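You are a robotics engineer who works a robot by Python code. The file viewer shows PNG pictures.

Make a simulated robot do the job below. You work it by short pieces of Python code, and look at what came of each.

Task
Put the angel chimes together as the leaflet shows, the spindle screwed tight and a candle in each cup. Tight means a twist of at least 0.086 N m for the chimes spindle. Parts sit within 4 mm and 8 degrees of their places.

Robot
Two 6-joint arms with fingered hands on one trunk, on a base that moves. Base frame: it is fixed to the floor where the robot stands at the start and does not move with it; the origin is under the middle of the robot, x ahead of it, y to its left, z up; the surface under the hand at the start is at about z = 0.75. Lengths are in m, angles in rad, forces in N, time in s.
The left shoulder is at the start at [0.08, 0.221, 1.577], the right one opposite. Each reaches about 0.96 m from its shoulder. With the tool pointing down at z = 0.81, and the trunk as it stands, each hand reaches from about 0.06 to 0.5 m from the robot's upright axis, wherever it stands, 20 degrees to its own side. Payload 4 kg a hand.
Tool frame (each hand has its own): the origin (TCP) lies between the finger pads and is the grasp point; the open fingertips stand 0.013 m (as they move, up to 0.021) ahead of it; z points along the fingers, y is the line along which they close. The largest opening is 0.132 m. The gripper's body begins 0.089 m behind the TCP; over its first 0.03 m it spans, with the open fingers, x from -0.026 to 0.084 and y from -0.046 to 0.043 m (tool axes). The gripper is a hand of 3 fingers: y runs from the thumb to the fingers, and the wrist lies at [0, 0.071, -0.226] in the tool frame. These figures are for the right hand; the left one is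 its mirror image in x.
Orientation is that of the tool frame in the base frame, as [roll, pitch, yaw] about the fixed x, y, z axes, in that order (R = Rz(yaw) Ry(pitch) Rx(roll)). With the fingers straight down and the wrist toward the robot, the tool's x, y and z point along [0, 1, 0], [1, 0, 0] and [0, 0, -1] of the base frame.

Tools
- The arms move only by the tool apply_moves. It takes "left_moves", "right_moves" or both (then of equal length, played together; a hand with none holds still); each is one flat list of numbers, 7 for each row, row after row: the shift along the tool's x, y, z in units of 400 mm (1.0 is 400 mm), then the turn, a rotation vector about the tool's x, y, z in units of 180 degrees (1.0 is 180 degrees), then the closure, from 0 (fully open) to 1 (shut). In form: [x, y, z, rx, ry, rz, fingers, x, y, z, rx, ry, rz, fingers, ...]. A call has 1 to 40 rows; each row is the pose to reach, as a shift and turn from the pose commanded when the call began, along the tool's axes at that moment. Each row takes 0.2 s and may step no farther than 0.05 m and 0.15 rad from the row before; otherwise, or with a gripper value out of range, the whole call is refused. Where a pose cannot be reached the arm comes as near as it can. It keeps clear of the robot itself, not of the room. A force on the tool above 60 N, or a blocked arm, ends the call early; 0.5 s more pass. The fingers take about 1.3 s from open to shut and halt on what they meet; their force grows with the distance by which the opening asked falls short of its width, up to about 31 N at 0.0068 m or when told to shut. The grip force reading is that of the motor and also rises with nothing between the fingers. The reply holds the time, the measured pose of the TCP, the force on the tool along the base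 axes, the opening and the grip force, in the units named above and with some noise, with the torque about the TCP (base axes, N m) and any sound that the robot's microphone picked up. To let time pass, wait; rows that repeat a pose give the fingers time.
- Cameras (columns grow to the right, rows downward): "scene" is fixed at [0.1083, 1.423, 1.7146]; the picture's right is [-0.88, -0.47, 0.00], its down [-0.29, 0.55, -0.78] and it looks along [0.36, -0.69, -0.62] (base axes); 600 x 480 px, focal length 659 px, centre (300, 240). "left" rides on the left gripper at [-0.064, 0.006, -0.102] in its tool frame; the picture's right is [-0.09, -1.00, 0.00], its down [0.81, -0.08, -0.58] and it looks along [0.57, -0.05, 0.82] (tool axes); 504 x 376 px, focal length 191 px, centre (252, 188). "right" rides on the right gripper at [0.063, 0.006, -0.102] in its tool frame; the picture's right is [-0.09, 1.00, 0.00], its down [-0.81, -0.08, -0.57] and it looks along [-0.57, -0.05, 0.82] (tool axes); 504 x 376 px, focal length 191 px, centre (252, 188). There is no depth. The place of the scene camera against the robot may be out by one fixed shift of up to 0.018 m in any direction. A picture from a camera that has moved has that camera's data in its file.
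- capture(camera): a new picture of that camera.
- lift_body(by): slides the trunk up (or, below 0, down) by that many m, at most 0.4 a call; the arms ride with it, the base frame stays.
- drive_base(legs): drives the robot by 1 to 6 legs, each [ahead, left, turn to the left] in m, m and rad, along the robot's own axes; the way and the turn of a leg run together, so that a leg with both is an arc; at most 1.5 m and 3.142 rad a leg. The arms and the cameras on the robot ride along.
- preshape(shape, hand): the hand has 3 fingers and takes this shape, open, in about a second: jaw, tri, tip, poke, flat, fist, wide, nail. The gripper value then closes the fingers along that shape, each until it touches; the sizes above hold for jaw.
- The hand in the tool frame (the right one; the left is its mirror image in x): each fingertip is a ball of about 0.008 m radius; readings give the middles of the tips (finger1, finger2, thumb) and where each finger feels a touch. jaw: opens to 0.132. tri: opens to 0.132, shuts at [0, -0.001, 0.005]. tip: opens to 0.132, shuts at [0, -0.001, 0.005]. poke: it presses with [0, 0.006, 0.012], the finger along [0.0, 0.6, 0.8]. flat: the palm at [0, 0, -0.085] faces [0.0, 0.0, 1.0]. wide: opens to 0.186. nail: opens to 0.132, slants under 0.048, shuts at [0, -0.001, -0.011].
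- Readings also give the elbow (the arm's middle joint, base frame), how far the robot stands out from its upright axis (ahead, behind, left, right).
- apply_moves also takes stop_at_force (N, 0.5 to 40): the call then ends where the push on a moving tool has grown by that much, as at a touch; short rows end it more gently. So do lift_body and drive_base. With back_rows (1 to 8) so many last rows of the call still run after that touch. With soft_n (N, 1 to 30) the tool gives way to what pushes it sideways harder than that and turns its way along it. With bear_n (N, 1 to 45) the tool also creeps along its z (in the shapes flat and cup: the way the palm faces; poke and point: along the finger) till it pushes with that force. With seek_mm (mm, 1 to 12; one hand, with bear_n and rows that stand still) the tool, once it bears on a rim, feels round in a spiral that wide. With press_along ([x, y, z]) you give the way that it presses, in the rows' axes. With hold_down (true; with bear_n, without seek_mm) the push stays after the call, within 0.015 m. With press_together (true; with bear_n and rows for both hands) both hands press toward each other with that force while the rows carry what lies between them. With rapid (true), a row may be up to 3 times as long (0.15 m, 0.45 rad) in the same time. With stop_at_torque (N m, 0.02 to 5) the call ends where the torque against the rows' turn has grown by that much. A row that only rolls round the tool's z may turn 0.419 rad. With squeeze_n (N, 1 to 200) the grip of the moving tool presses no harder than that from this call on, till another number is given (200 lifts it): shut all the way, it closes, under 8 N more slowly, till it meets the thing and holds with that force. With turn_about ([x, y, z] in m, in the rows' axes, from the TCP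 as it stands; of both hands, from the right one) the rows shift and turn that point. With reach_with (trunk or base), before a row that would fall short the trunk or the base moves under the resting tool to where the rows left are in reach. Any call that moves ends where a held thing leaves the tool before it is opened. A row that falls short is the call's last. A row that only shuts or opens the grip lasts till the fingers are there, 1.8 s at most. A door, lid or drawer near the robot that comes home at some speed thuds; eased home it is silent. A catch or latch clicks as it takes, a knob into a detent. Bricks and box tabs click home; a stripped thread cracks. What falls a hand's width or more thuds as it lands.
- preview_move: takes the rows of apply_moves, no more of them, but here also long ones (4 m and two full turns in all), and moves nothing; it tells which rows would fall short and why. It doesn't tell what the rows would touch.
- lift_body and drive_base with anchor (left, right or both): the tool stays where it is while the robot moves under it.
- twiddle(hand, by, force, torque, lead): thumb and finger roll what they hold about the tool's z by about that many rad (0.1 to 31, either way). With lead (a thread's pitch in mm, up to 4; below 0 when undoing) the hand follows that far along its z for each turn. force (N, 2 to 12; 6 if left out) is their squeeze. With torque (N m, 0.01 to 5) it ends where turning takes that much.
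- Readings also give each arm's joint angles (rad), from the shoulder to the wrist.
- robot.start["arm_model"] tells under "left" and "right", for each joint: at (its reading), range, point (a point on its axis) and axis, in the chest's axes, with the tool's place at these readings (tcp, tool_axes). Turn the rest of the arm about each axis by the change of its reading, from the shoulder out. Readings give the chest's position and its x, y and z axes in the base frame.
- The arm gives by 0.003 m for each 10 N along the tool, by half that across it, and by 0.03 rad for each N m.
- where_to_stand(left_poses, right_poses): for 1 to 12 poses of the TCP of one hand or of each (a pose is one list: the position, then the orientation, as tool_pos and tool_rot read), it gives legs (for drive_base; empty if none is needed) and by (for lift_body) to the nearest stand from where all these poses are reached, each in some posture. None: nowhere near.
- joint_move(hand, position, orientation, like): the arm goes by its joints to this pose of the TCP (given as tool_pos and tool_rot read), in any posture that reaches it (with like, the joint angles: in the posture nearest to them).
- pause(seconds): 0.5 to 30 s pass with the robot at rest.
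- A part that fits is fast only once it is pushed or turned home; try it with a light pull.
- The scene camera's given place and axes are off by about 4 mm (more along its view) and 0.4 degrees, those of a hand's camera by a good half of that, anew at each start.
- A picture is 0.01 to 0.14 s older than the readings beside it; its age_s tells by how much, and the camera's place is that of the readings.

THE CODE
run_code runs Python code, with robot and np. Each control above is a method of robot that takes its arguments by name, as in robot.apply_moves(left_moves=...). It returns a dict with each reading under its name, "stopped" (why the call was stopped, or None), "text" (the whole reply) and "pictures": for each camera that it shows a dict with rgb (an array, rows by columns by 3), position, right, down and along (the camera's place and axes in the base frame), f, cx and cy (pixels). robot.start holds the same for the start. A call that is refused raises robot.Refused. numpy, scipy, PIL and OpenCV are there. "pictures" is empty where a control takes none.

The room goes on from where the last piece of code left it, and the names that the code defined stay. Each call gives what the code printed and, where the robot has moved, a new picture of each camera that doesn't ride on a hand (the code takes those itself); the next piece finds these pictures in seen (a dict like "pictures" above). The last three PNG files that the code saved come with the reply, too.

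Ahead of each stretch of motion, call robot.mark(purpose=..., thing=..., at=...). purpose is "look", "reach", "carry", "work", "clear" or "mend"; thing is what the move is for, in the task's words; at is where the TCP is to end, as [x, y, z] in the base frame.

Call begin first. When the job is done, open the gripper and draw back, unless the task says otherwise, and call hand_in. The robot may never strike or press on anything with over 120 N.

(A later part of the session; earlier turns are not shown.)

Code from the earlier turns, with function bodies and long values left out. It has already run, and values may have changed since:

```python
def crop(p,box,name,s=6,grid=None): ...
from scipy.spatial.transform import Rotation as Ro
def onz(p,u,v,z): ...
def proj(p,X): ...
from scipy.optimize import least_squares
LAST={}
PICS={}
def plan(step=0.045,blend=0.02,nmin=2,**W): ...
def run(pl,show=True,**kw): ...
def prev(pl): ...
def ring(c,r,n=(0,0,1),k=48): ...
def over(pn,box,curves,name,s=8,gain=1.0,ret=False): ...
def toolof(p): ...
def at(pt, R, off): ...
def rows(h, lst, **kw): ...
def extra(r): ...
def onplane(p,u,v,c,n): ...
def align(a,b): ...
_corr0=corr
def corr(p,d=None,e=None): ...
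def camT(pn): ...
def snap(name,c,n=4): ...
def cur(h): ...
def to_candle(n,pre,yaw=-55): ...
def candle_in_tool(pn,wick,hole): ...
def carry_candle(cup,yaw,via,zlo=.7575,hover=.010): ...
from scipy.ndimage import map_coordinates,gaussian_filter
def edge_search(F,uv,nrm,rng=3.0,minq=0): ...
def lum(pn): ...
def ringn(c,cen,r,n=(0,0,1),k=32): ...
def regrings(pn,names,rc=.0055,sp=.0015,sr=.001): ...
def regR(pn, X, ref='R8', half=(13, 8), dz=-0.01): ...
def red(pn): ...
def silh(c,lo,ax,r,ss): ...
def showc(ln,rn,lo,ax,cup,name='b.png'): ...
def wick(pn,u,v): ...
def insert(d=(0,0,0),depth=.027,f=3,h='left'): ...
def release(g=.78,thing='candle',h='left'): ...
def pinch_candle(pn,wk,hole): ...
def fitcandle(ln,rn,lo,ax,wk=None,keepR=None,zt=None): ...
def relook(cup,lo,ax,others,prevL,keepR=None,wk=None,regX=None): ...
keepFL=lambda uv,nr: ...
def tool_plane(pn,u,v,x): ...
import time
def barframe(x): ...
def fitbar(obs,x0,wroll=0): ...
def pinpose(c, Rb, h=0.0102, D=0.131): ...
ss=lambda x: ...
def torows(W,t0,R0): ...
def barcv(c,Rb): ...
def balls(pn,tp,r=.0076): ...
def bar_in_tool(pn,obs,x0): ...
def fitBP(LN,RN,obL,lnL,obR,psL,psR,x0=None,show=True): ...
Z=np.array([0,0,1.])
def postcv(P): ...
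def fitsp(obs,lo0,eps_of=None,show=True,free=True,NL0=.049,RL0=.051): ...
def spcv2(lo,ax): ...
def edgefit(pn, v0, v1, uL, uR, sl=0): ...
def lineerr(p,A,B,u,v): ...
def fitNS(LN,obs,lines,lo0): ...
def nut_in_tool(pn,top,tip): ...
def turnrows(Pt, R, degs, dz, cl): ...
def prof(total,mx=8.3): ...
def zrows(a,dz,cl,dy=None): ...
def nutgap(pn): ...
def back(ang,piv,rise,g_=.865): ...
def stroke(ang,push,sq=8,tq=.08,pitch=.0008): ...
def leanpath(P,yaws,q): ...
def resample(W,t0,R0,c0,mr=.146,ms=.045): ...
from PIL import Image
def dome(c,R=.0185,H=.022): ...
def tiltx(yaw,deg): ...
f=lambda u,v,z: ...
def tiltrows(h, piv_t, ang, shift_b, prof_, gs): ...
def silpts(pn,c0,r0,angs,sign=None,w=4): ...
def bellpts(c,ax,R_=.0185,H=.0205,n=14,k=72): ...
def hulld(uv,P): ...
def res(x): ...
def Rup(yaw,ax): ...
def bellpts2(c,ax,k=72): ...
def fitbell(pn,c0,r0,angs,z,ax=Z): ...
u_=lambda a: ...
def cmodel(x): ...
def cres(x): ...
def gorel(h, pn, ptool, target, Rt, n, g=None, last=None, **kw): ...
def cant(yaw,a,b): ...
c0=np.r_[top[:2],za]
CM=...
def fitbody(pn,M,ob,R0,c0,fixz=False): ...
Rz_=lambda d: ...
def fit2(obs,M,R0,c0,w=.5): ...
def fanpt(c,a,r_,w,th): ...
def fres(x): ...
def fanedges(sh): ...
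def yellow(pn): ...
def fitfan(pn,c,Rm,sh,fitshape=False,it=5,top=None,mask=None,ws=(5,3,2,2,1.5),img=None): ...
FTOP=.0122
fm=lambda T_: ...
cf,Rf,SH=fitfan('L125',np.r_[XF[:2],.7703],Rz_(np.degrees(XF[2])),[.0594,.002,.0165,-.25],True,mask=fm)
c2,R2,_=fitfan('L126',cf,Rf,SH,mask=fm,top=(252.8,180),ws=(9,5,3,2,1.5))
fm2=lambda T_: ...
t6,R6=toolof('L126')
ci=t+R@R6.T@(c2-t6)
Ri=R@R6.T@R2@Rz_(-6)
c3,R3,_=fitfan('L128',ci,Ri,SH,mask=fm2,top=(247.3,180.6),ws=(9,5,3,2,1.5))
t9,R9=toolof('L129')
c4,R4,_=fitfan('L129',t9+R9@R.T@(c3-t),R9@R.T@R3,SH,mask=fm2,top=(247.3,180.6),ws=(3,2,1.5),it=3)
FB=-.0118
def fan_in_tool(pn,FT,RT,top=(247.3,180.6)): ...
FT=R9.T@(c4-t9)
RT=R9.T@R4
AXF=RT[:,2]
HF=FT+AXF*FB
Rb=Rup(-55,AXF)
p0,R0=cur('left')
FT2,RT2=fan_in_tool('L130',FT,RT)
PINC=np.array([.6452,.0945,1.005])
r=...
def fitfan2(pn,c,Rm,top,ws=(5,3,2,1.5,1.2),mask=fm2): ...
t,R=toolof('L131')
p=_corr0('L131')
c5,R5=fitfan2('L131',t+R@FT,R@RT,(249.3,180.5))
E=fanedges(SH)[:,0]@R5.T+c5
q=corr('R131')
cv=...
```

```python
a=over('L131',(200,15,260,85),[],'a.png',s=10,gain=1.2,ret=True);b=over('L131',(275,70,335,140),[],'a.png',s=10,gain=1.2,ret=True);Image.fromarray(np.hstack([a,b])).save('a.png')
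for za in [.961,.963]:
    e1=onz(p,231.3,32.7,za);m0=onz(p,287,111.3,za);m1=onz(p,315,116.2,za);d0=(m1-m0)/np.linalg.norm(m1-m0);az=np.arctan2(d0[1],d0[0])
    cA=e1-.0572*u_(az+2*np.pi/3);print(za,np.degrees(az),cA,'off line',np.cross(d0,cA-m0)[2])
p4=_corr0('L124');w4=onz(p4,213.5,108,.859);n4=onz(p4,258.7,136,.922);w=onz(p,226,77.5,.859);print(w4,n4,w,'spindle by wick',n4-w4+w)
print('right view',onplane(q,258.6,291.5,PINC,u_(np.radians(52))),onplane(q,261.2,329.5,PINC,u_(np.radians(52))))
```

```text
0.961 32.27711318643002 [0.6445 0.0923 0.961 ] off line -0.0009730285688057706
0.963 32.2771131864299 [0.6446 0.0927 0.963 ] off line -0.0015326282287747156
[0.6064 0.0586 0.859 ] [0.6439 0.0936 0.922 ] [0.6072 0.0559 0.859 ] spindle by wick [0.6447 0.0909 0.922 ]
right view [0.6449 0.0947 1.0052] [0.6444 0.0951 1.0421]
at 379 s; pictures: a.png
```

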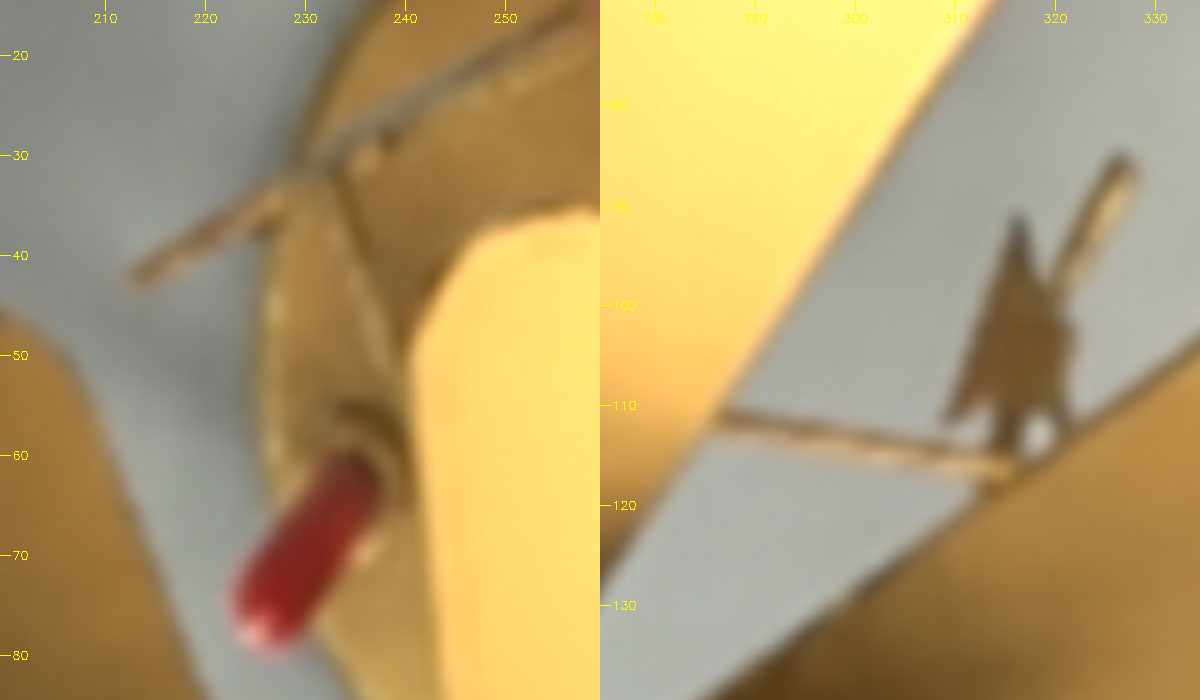

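```python
FT=R.T@(c5-t);RT=R.T@R5;HF=FT-.004*RT[:,2];hf=t+R@HF
robot.mark(purpose='carry',thing='fan',at=[0.649,0.0855,1.014])
r=gorel('left','L131',HF,hf+[-.0006,-.0021,-.0325],align(R5[:,2],Z)@cur('left')[1],5);time.sleep(.7);extra(r)
snap('L132','left');snap('R132','right');snap('S43','scene')
t,R=toolof('L132');p=_corr0('L132');c6,R6=fitfan2('L132',t+R@FT,R@RT,(249.5,180.5));print(t,c6,R6[:,2],R.T@(c6-t),R.T@R6[:,2])
over('L132',(120,20,400,270),[c6+R6[:,2]*FTOP,np.array([c6,c6-[0,0,.06]])],'a.png',s=5,gain=1.1)
over('R132',(200,250,320,330),[],'b.png',s=12,gain=1.1)
```

```text
t 380.3 stopped: None
  left [0.6488, 0.0861, 1.0152] [175.78 -12.72 -55.  ] F [-0.5, 0.5, -1.0] M [0.04, 0.01, 0.02] gap 0.0054 g 7.7
  right [0.5538, -0.0262, 0.9328] [ 179.74   29.97 -125.25] F [-0.1, 0.0, 0.4] M [-0.02, -0.01, -0.01] gap 0.1318 g 0.0
   left_fingertips [[-0.0117, 0.0126, -0.0102], [0.0118, 0.0051, -0.0132], [0.0002, -0.0125, -0.0115]]
   left_touch [[-0.0105, 0.0078, -0.0076], None, [-0.0029, -0.0072, -0.0101]]
   right_fingertips [[0.0129, 0.0738, 0.0045], [-0.0122, 0.0744, 0.0051], [-0.0008, -0.0755, 0.004]]
   left joints allow a turn about the tool's z of [1.047, -0.524]
L132 n 60 rms 0.34
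[0.6461 0.0868 1.0148] [0.6412 0.0941 1.0138] [0.0113 0.0064 0.9999] [-0.0088 -0.0001 -0.0009] [ 0.2201  0.0595 -0.9737]
at 380 s; pictures: scene, a.png, b.png
```

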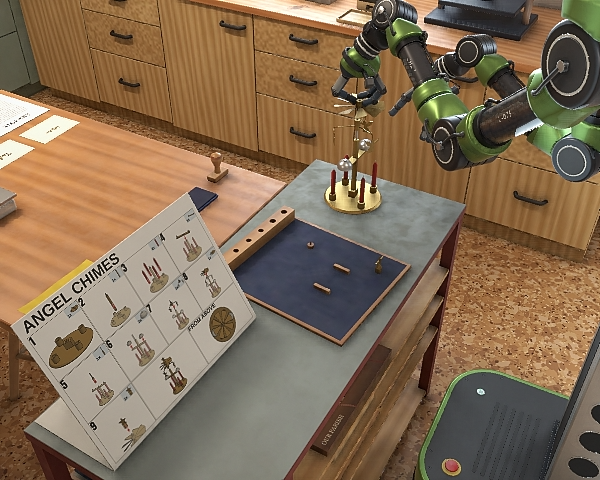

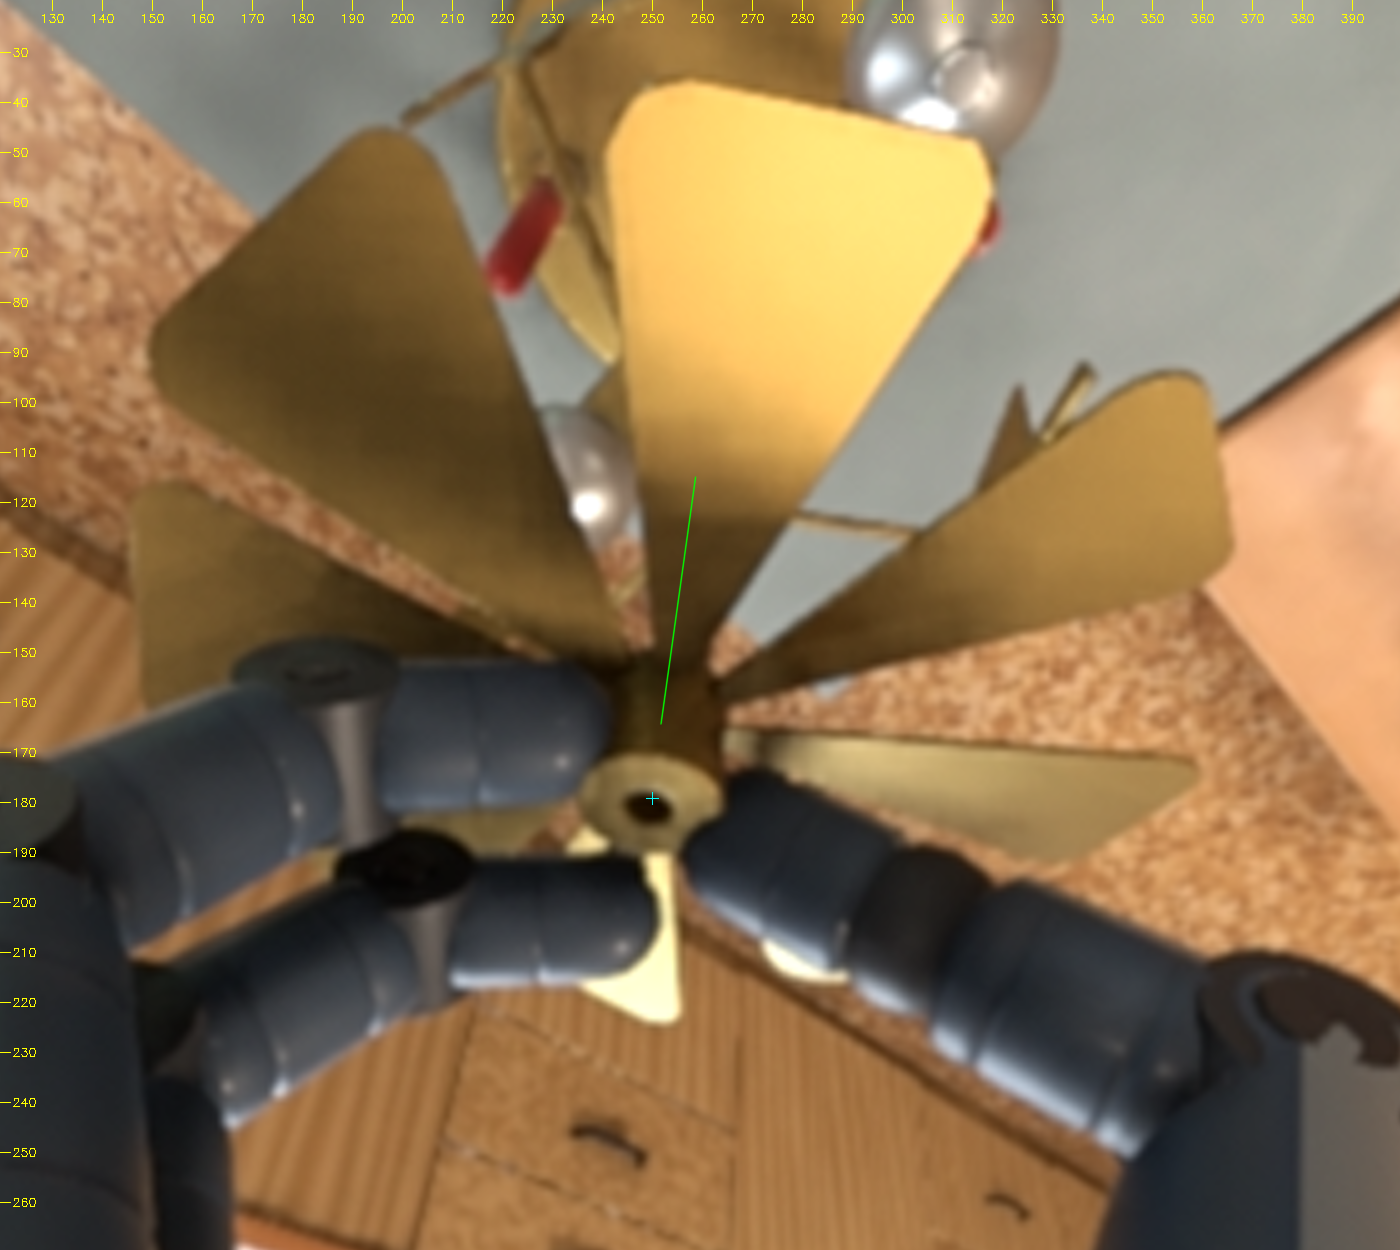

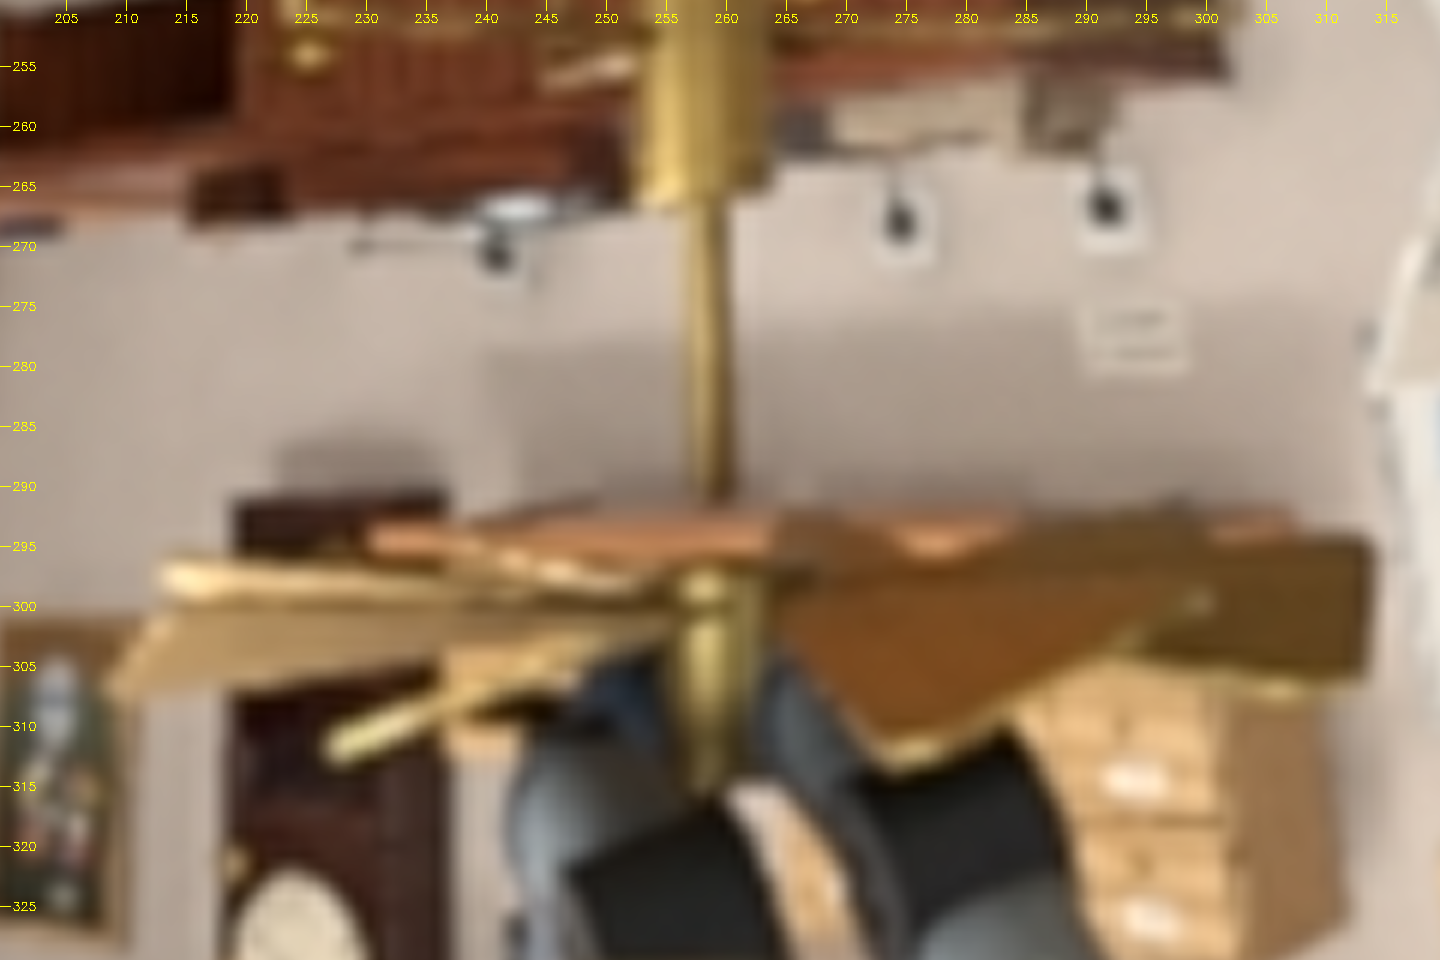

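```python
q=corr('R132')
def blade(k):
    r1,w0,w1,th=SH;wr=lambda r_:w0+(w1-w0)*(r_-.008)/(r1-.008)
    return np.array([fanpt(np.zeros(3),-k*np.pi/4,r_,w,th) for r_,w in [(.008,-w0),(r1-.005,-wr(r1-.005)),(r1-.0015,-wr(r1)+.0015),(r1,-wr(r1)+.005),(r1,wr(r1)-.005),(r1-.0015,wr(r1)-.0015),(r1-.005,wr(r1-.005)),(.008,w0)]])
cc=onplane(q,260,300.5,np.array([.645,.0945,1.]),u_(np.radians(52)))
cv=[cc+blade(k)@R6.T for k in range(8)]+[ring(cc-[0,0,.003],.0078),ring(cc+[0,0,.012],.0078)]
over('R132',(200,280,320,325),cv,'b.png',s=13,gain=1.3)
over('R132',(240,280,280,320),[],'c.png',s=22,gain=1.5)
over('L132',(195,15,315,140),[],'a.png',s=9,gain=1.2)
```

```text
at 380 s; pictures: b.png, c.png, a.png
```

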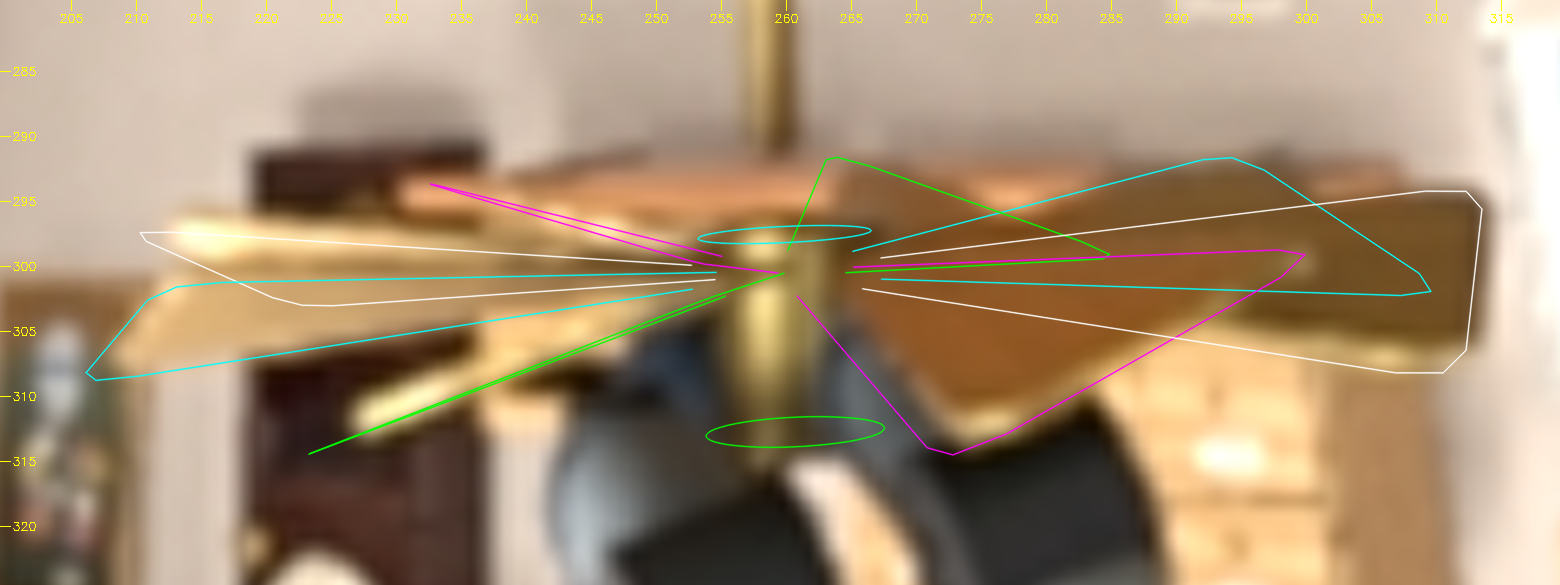

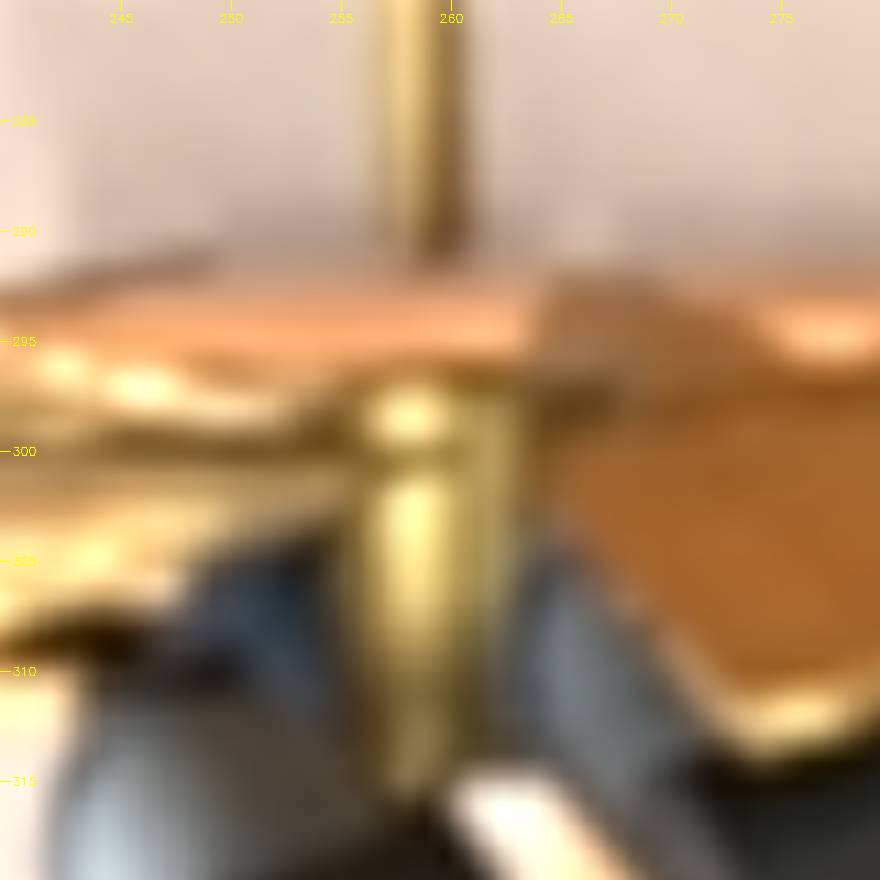

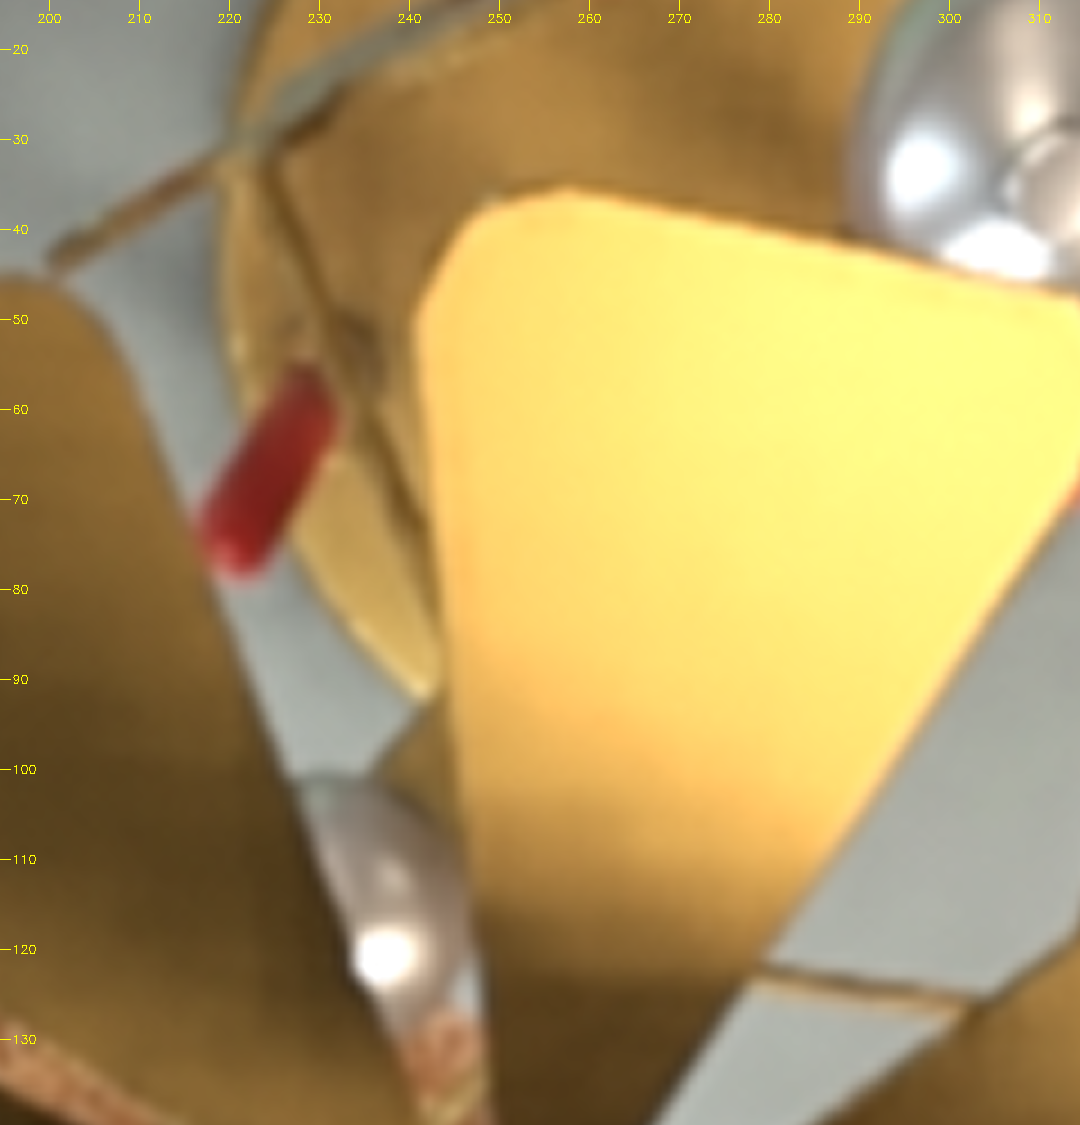

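```python
for za in [.961,.963]:
    cA=onz(p,259.4,119.6,za);d=cA-(c6-.004*R6[:,2]);print(za,d,'along view',d@u_(np.radians(52)),'across',d@u_(np.radians(142)))
    e1=onz(p,221.7,31.5,za);print('   arm length',np.linalg.norm(e1-cA))
print(proj(p,c6+R6[:,2]*FTOP))
```

```text
0.961 [ 0.001   0.0006 -0.0488] along view 0.0010850982788510935 across -0.0003959842967536499
   arm length 0.05775090143956267
0.963 [ 0.0004  0.0015 -0.0468] along view 0.0014147604193971504 across 0.0006284845118139226
   arm length 0.05691193622582702
[249.9244 179.1232]
at 380 s; pictures: none, as the robot has not moved
```

```python
robot.mark(purpose='carry',thing='fan',at=[0.6503,0.0855,0.982])
d=np.array([.0016,-.0006,0]);z0=cur('left')[0][2]
r=rows('left',[(d-[0,0,z],1.0) for z in [.001,.003,.005,.007,.009]+list(np.arange(.012,.0365,.003))],stop_at_force=2);time.sleep(.7);extra(r)
snap('L133','left');snap('R133','right');print('down',z0-cur('left')[0][2])
over('L133',(120,20,400,270),[],'a.png',s=4,gain=1.1)
over('R133',(200,220,320,320),[],'b.png',s=11,gain=1.2)
```

```text
t 381.8 stopped: stopped in row 5 (left hand): the force on the tool changed by as much as was asked; the commanded pose now lies on the row's line, as far along as the tool got
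  left [0.6501, 0.0864, 1.011] [175.78 -12.72 -54.89] F [-0.2, 0.5, -0.2] M [-0.04, -0.03, 0.01] gap 0.0054 g 8.0
  right [0.554, -0.0263, 0.9327] [ 179.74   29.97 -125.25] F [0.0, -0.4, -0.1] M [0.02, 0.01, 0.02] gap 0.1318 g 0.0
   left_fingertips [[-0.0117, 0.0126, -0.0102], [0.0118, 0.0051, -0.0132], [0.0002, -0.0125, -0.0115]]
   left_touch [[-0.0098, 0.0084, -0.0065], None, [-0.0037, -0.0069, -0.0101]]
   right_fingertips [[0.0129, 0.0738, 0.0045], [-0.0122, 0.0744, 0.0051], [-0.0008, -0.0755, 0.004]]
   left joints allow a turn about the tool's z of [1.047, -0.698]
   stopped in row 5 (left hand) the force on the tool changed by as much as was asked; the commanded pose now lies on the row's line, as far along as the tool got
down 0.00449561189807568
at 382 s; pictures: scene, a.png, b.png
```

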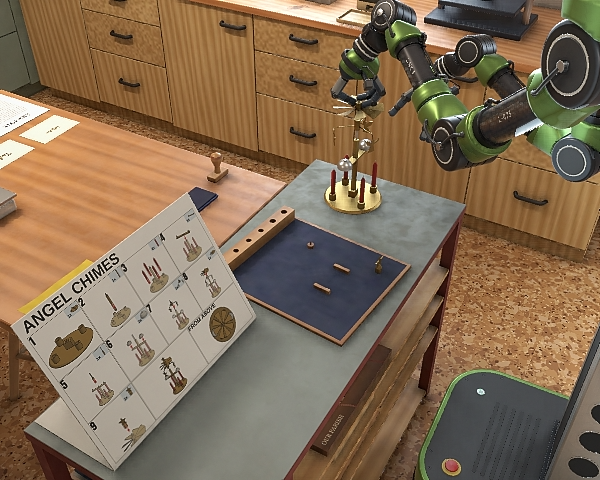

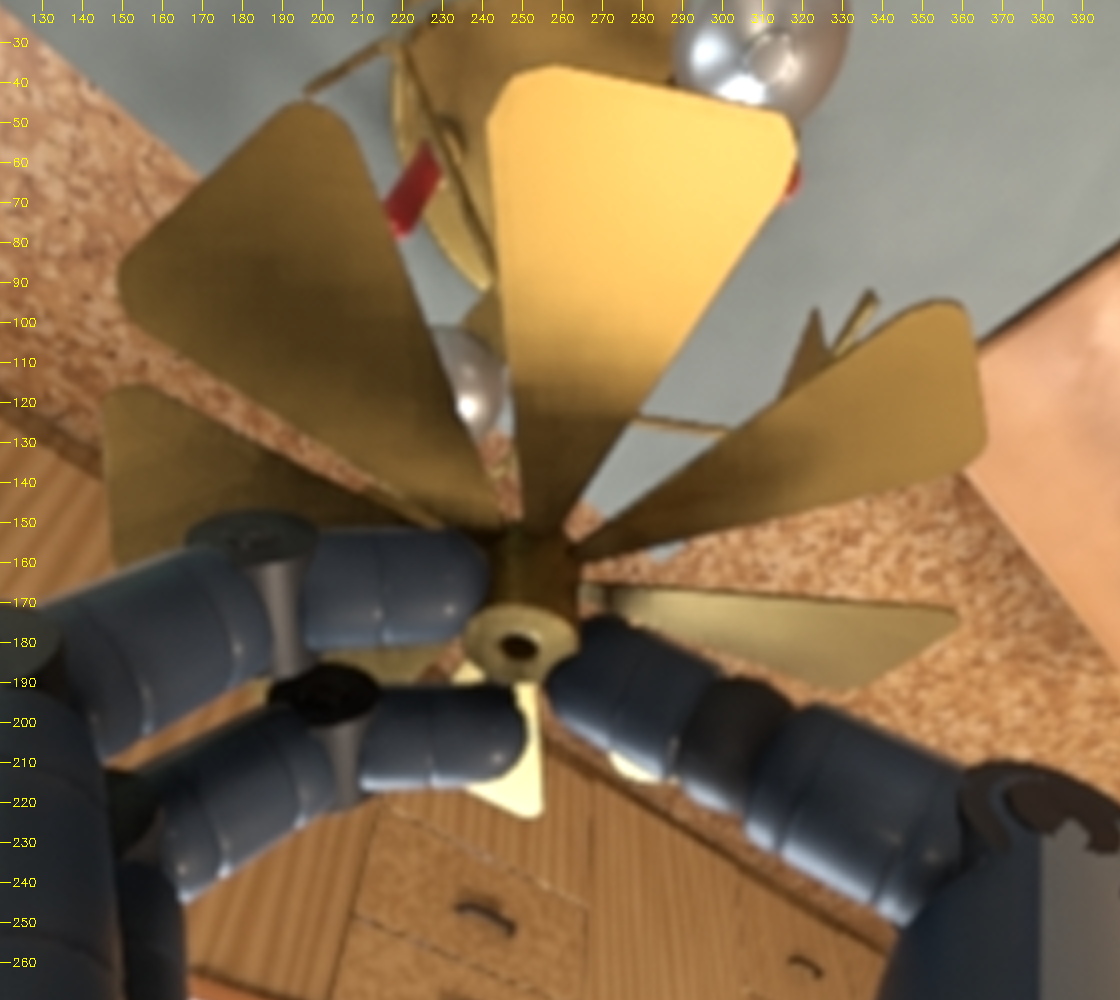

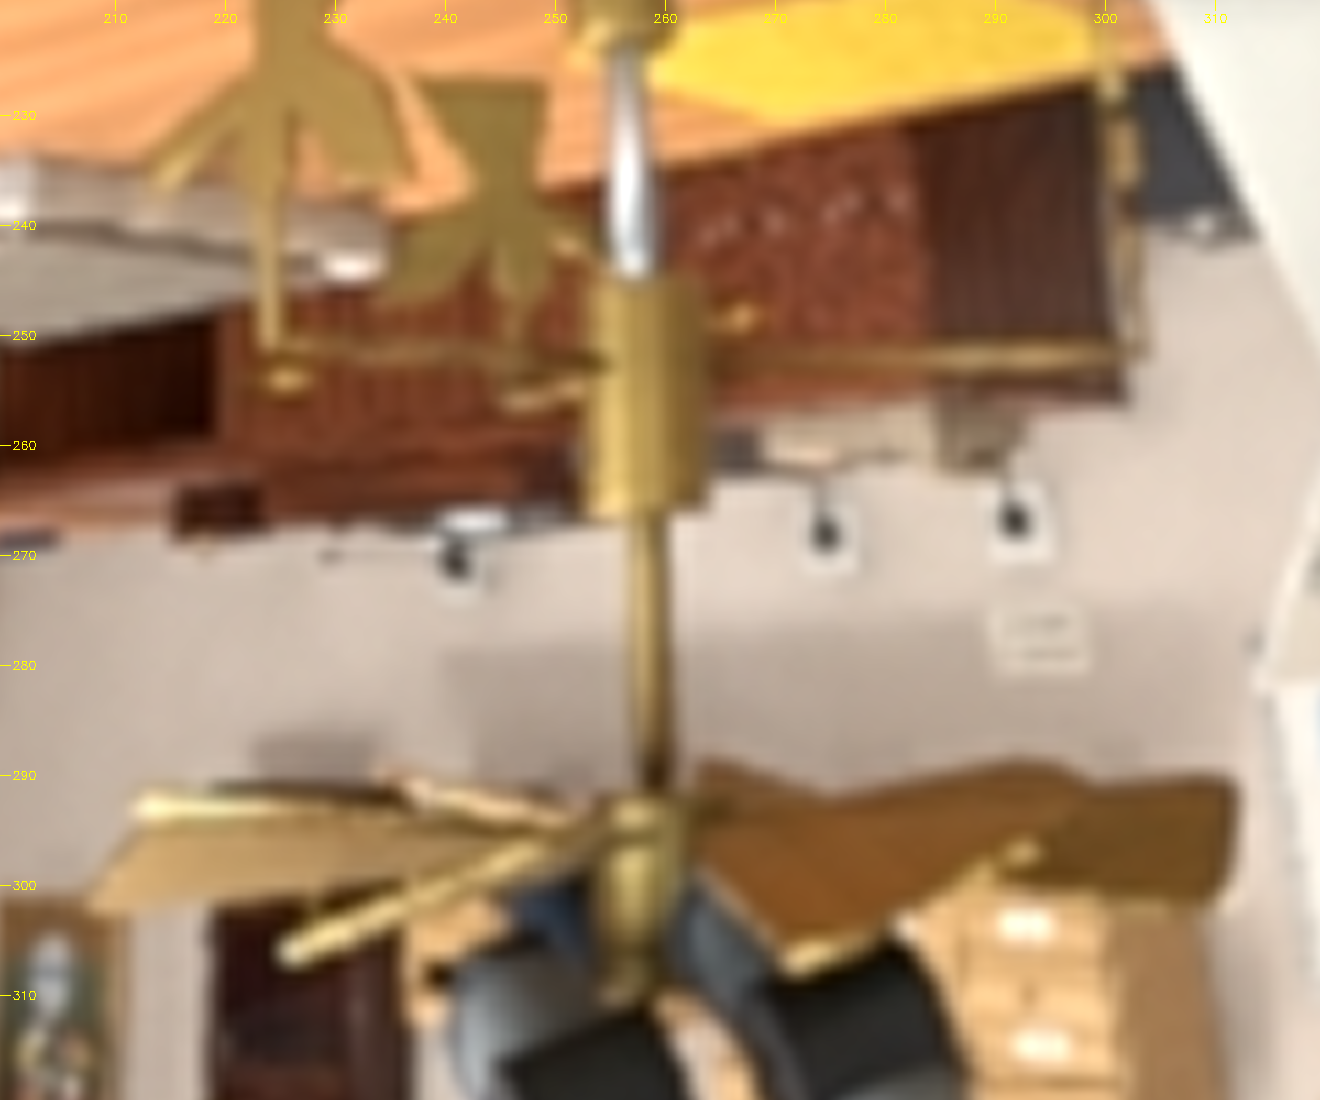

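```python
snap('L134','left',8);snap('R134','right',8);snap('S44','scene',8)
over('L134',(190,15,345,150),[],'a.png',s=10,gain=1.2)
over('R134',(210,200,320,275),[],'b.png',s=14,gain=1.3)
a=over('S42',(325,85,390,160),[],'c.png',s=12,ret=True);b=over('S44',(325,85,390,160),[],'c.png',s=12,ret=True);Image.fromarray(np.hstack([a,b])).save('c.png')
```

```text
at 382 s; pictures: a.png, b.png, c.png
```

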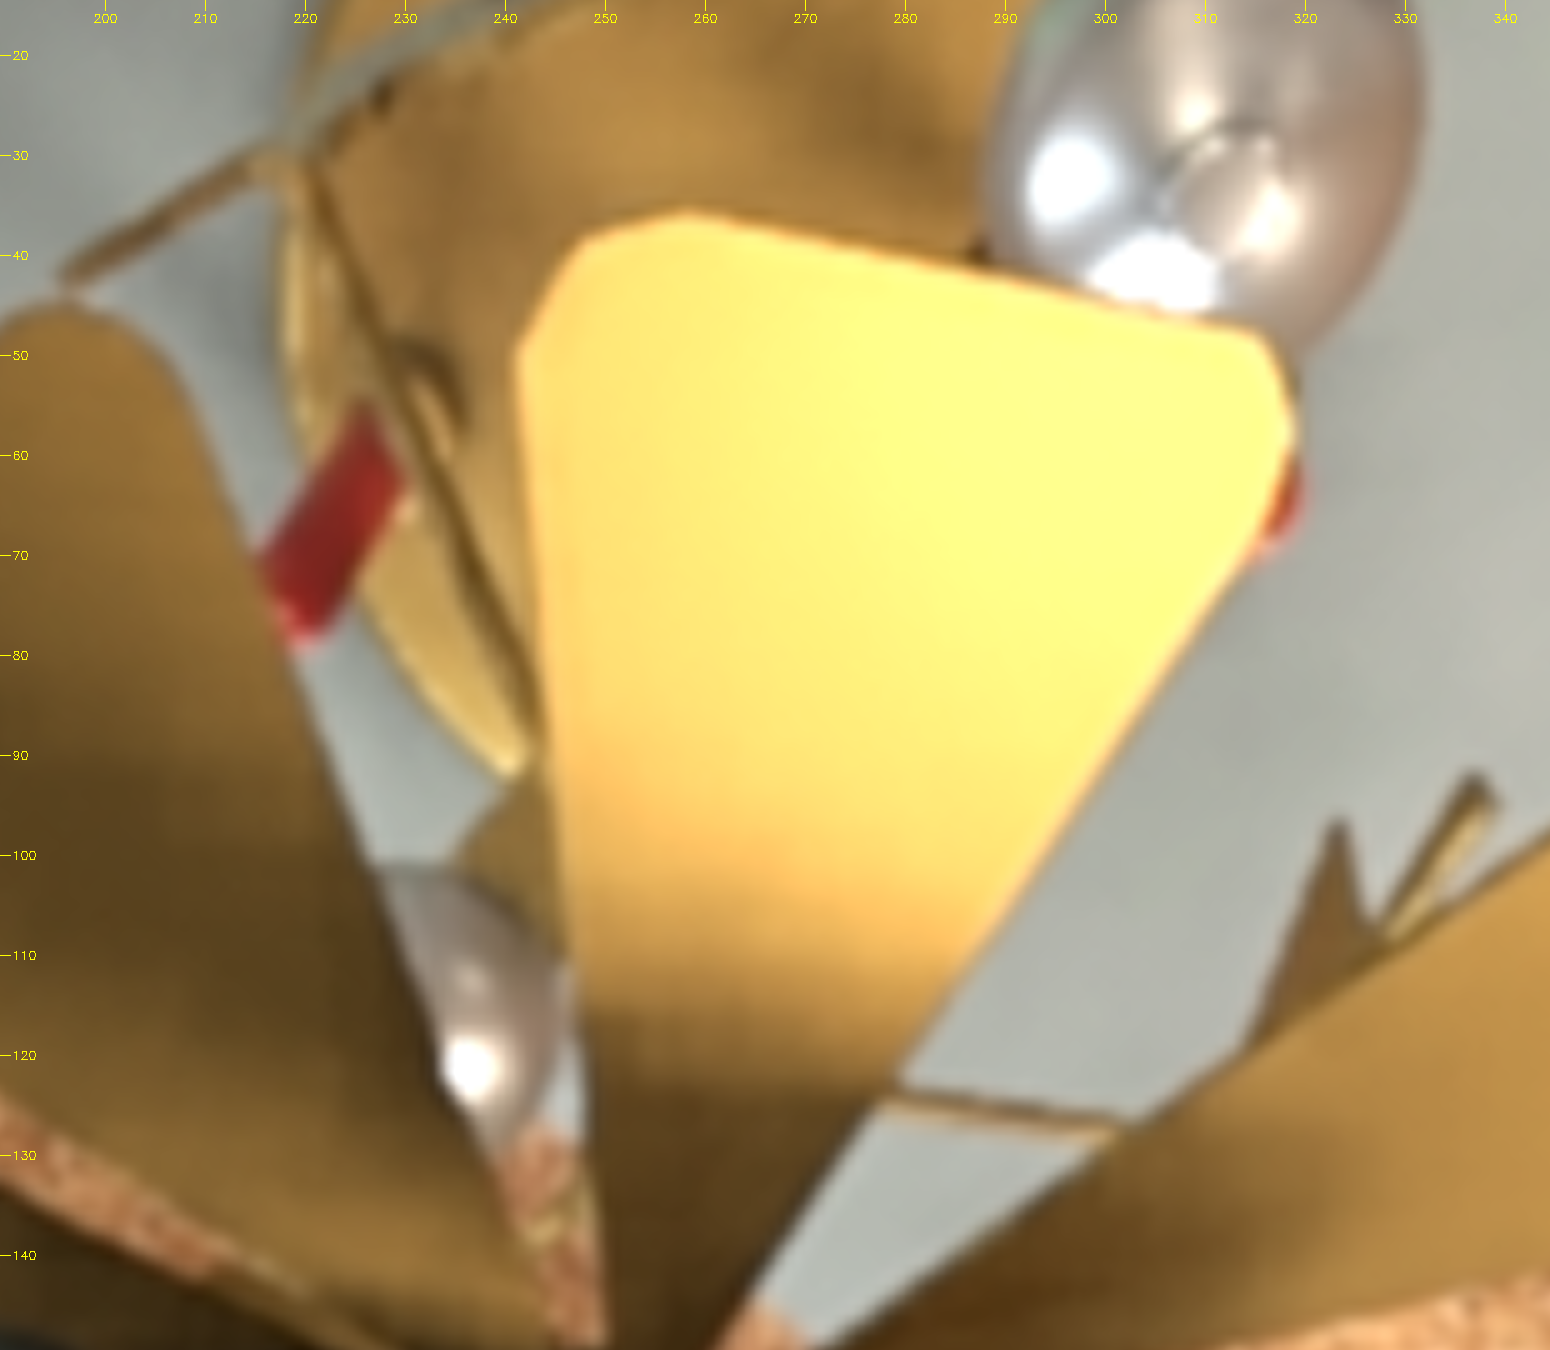

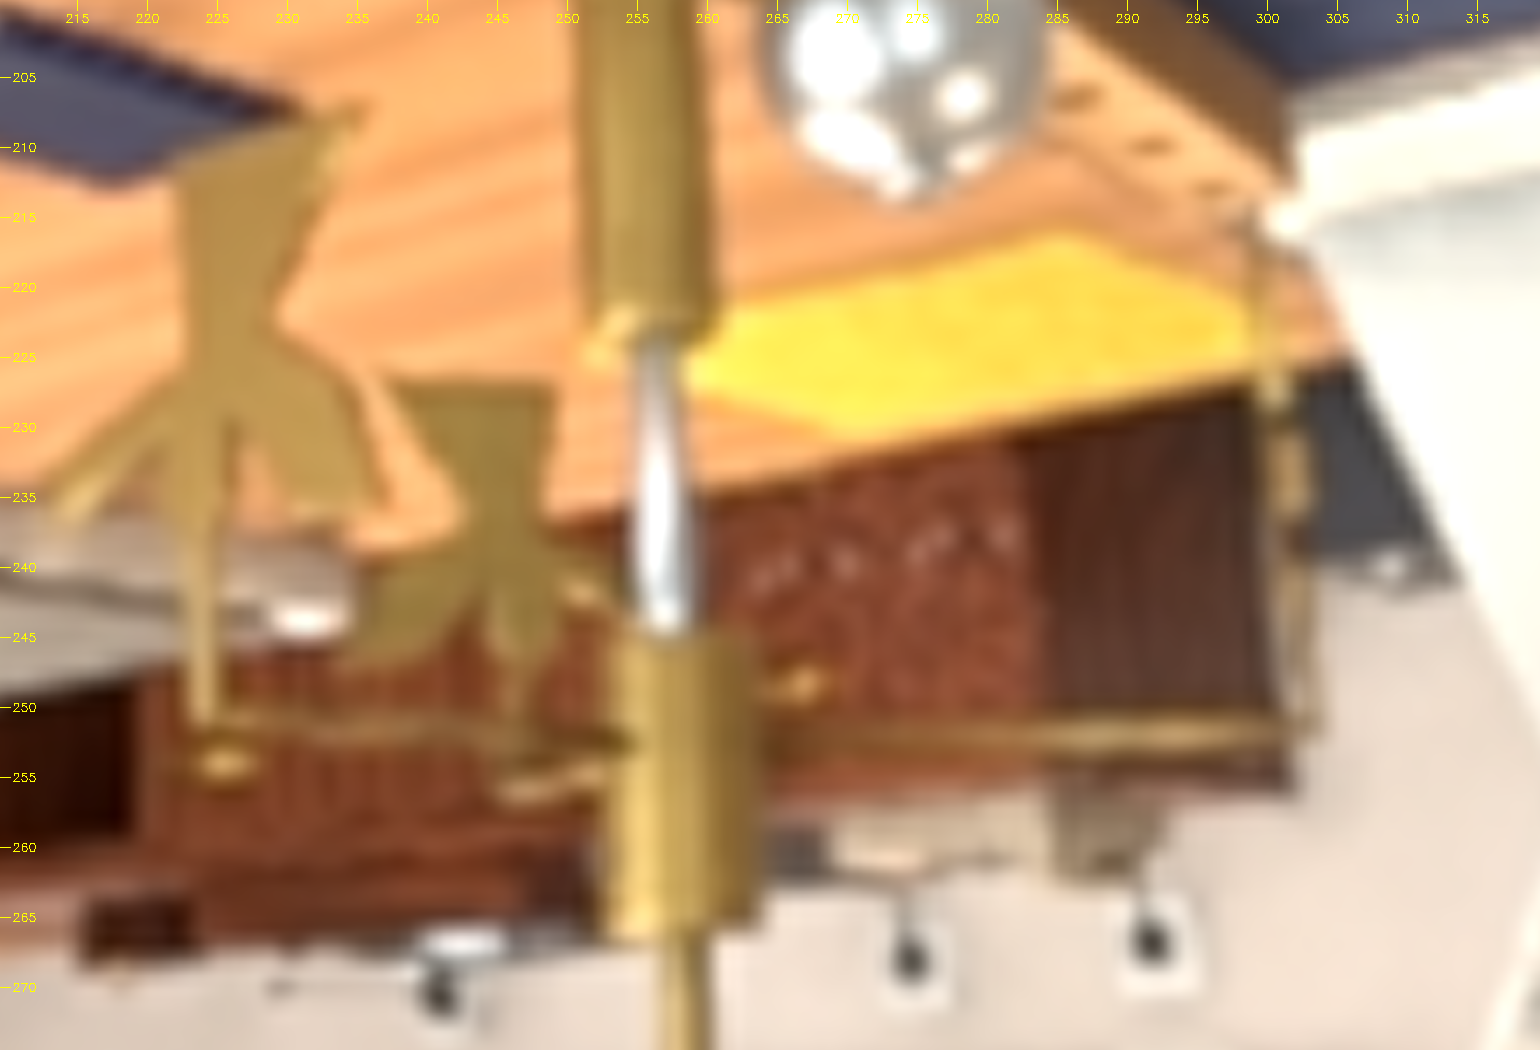

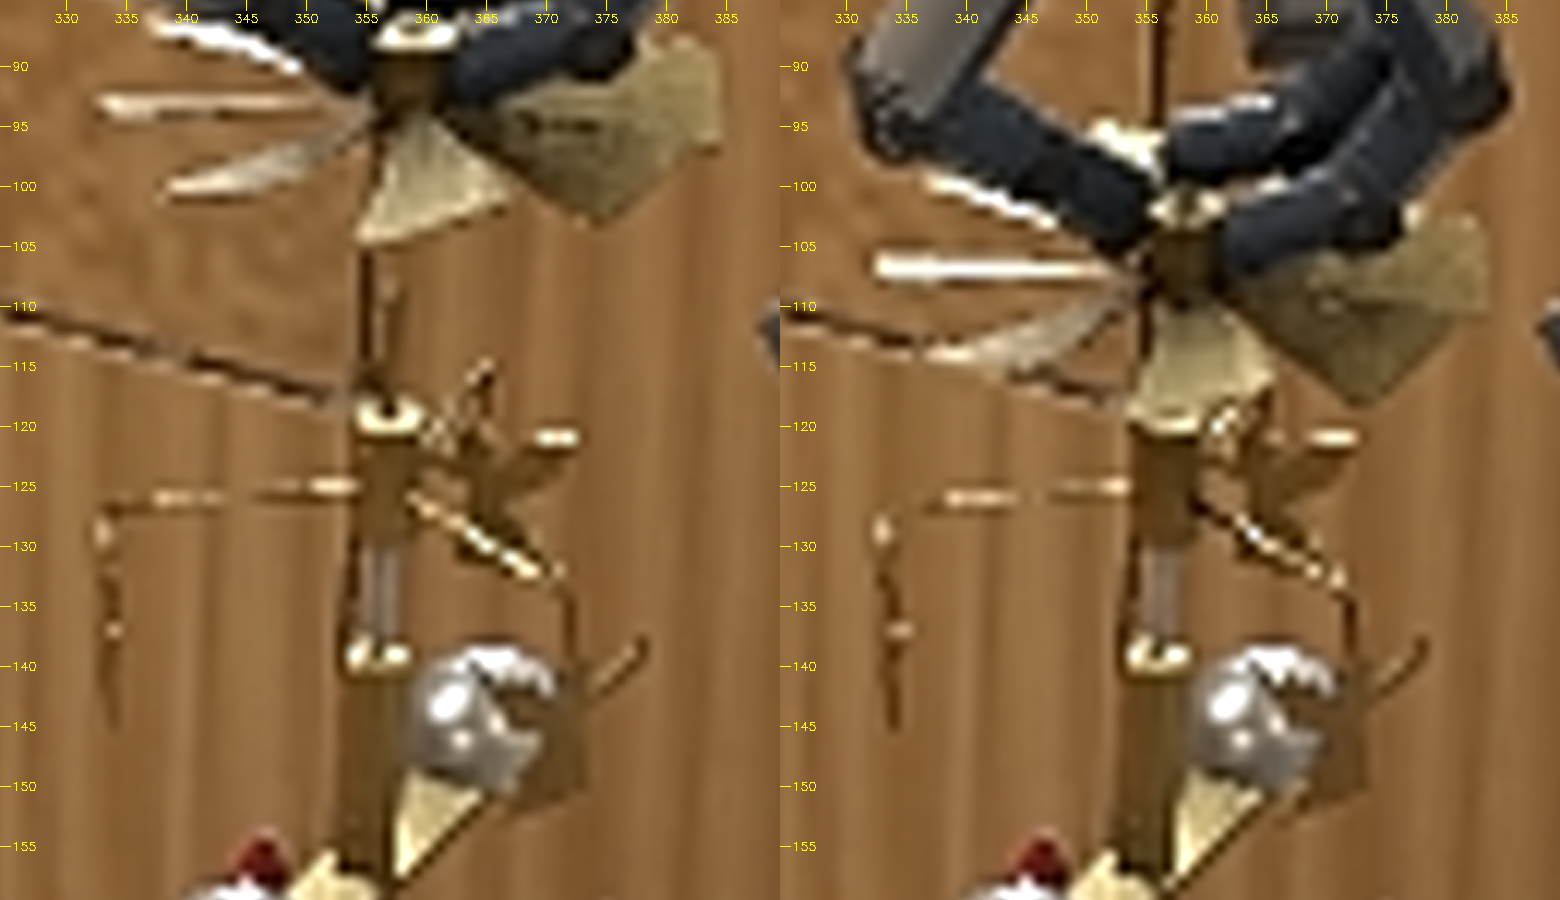

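```python
t,R=toolof('L134');p=_corr0('L134');q=corr('R134');sc=corr('S44')
c7,R7=fitfan2('L134',t+R@FT,R@RT,(249.2,181));print(t,c7,R7[:,2],R.T@(c7-t),R.T@R7[:,2],proj(p,c7+R7[:,2]*FTOP))
# foot tip of angel 0 and wing tip of angel 1 in the carrier's frame, from L117 and L118
ca,Ra=fitbody('L117',CM,{'e0':(319.3,130.9),'e1':(205.2,66),'e2':(224.3,184.3),'top':(250.3,140.6),'pin':(250,157.5)},Rz_(52.8),c0)
cb,Rb_=fitbody('L118',CM,{'e0':(350,173.8),'e1':(192.7,66.3),'e2':(212.5,219),'top':(250.8,181.3),'pin':(245.7,222)},Rz_(52.8),c0)
def tri_body(o):
    s=least_squares(lambda X:np.concatenate([proj(_corr0(pn),c_+R_@X)-uv for pn,c_,R_,uv in o]),[0,0,-.02],x_scale=.001);return s.x,s.fun.round(1)
CM['ft'],e=tri_body([('L117',ca,Ra,(307,108.5)),('L118',cb,Rb_,(332.6,131.5))]);print(CM['ft'],e)
CM['w1'],e=tri_body([('L117',ca,Ra,(189.7,82.3)),('L118',cb,Rb_,(172.8,84.2))]);print(CM['w1'],e)
def dline(pp,A,B,uv):
    a,b=proj(pp,A),proj(pp,B);d=(b-a)/np.linalg.norm(b-a);w=np.array(uv)-a;return d[0]*w[1]-d[1]*w[0]
def rs(x):
    Rm=Ro.from_rotvec(x[3:6]).as_matrix()@Rz_(32);X=lambda k:x[:3]+Rm@CM[k];c=x[:3]
    o=[dline(p,c,X('e0'),(279,124.1)),dline(p,c,X('e0'),(300,127.4)),dline(p,c,X('e1'),(228.5,55)),dline(p,c,X('e1'),(240,82.5))]
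    o+=list(proj(p,X('e1'))-(218.3,31))+list(proj(p,X('ft'))-(323.3,95.8))+list(proj(p,X('w1'))-(196,42.3))
    for k,uv in {'e0':(246.2,255.8),'e1':(302.7,251.5),'e2':(224,250.8),'top':(258.2,266),'bot':(257.9,244.8),'pin':(258.9,291.5)}.items(): o+=list(proj(q,X(k))+x[6:8]-uv)
    return np.r_[o,x[6:8]*.3]
s=least_squares(rs,[.644,.093,.962,0,0,0,0,0],x_scale=[.001]*3+[.01]*3+[1,1]);print(rs(s.x).round(1))
Rc=Ro.from_rotvec(s.x[3:6]).as_matrix()@Rz_(32);pin=s.x[:3]+Rc@CM['pin'];print(s.x[:3],Rc[:,2],pin,s.x[6:])
hf=c7-.0035*R7[:,2];print('hole',hf,'pin-hole',pin-hf,(pin-hf)@u_(np.radians(35)))
print('scene',proj(sc,pin),proj(sc,s.x[:3]+Rc@CM['top']),proj(sc,np.r_[pin[:2],.922]),proj(sc,c7+R7[:,2]*FTOP),proj(sc,hf))
print('right',proj(q,pin)+s.x[6:],proj(q,hf)+s.x[6:])
```

```text
L134 n 62 rms 0.36
[0.6502 0.0847 1.01  ] [0.6452 0.0921 1.0092] [0.0142 0.0012 0.9999] [-0.0089 -0.0001 -0.0011] [ 0.2272  0.0588 -0.9721] [249.8908 179.3617]
res [ 0.1 -0.1  0.   0.  -0.1 -0.1 -0.   0.3  0.  -0.1 -0.  -0. ]
res [-0.   0.  -0.1 -0.1  0.1 -0.1  0.   0.5  0.1 -0.3 -0.   0. ]
[ 0.0572  0.0065 -0.047 ] [-0.1  0.1  0.1 -0. ]
[-0.0464  0.0386 -0.0163] [-0. -0.  0.  0.]
[-0.1  0.2 -0.4 -0.7  0.2 -0.  -0.1  0.2 -1.   0.2 -0.4  0.6  1.3 -0.2 -1.1 -0.5  0.1 -0.2 -0.2  0.5  0.1 -0.2  0.5  0.1]
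[0.6444 0.093  0.9614] [0.0404 0.0077 0.9992] [0.6461 0.0933 1.0044] [1.7695 0.3956]
hole [0.6451 0.0921 1.0057] pin-hole [ 0.001   0.0012 -0.0013] 0.0015310979367518798
scene [357.3155 108.9512] [357.1241 119.5676] [355.4175 139.3715] [358.235  102.2943] [357.9447 108.3384]
right [258.9597 291.2788] [259.0455 292.6135]
at 382 s; pictures: none, as the robot has not moved
```

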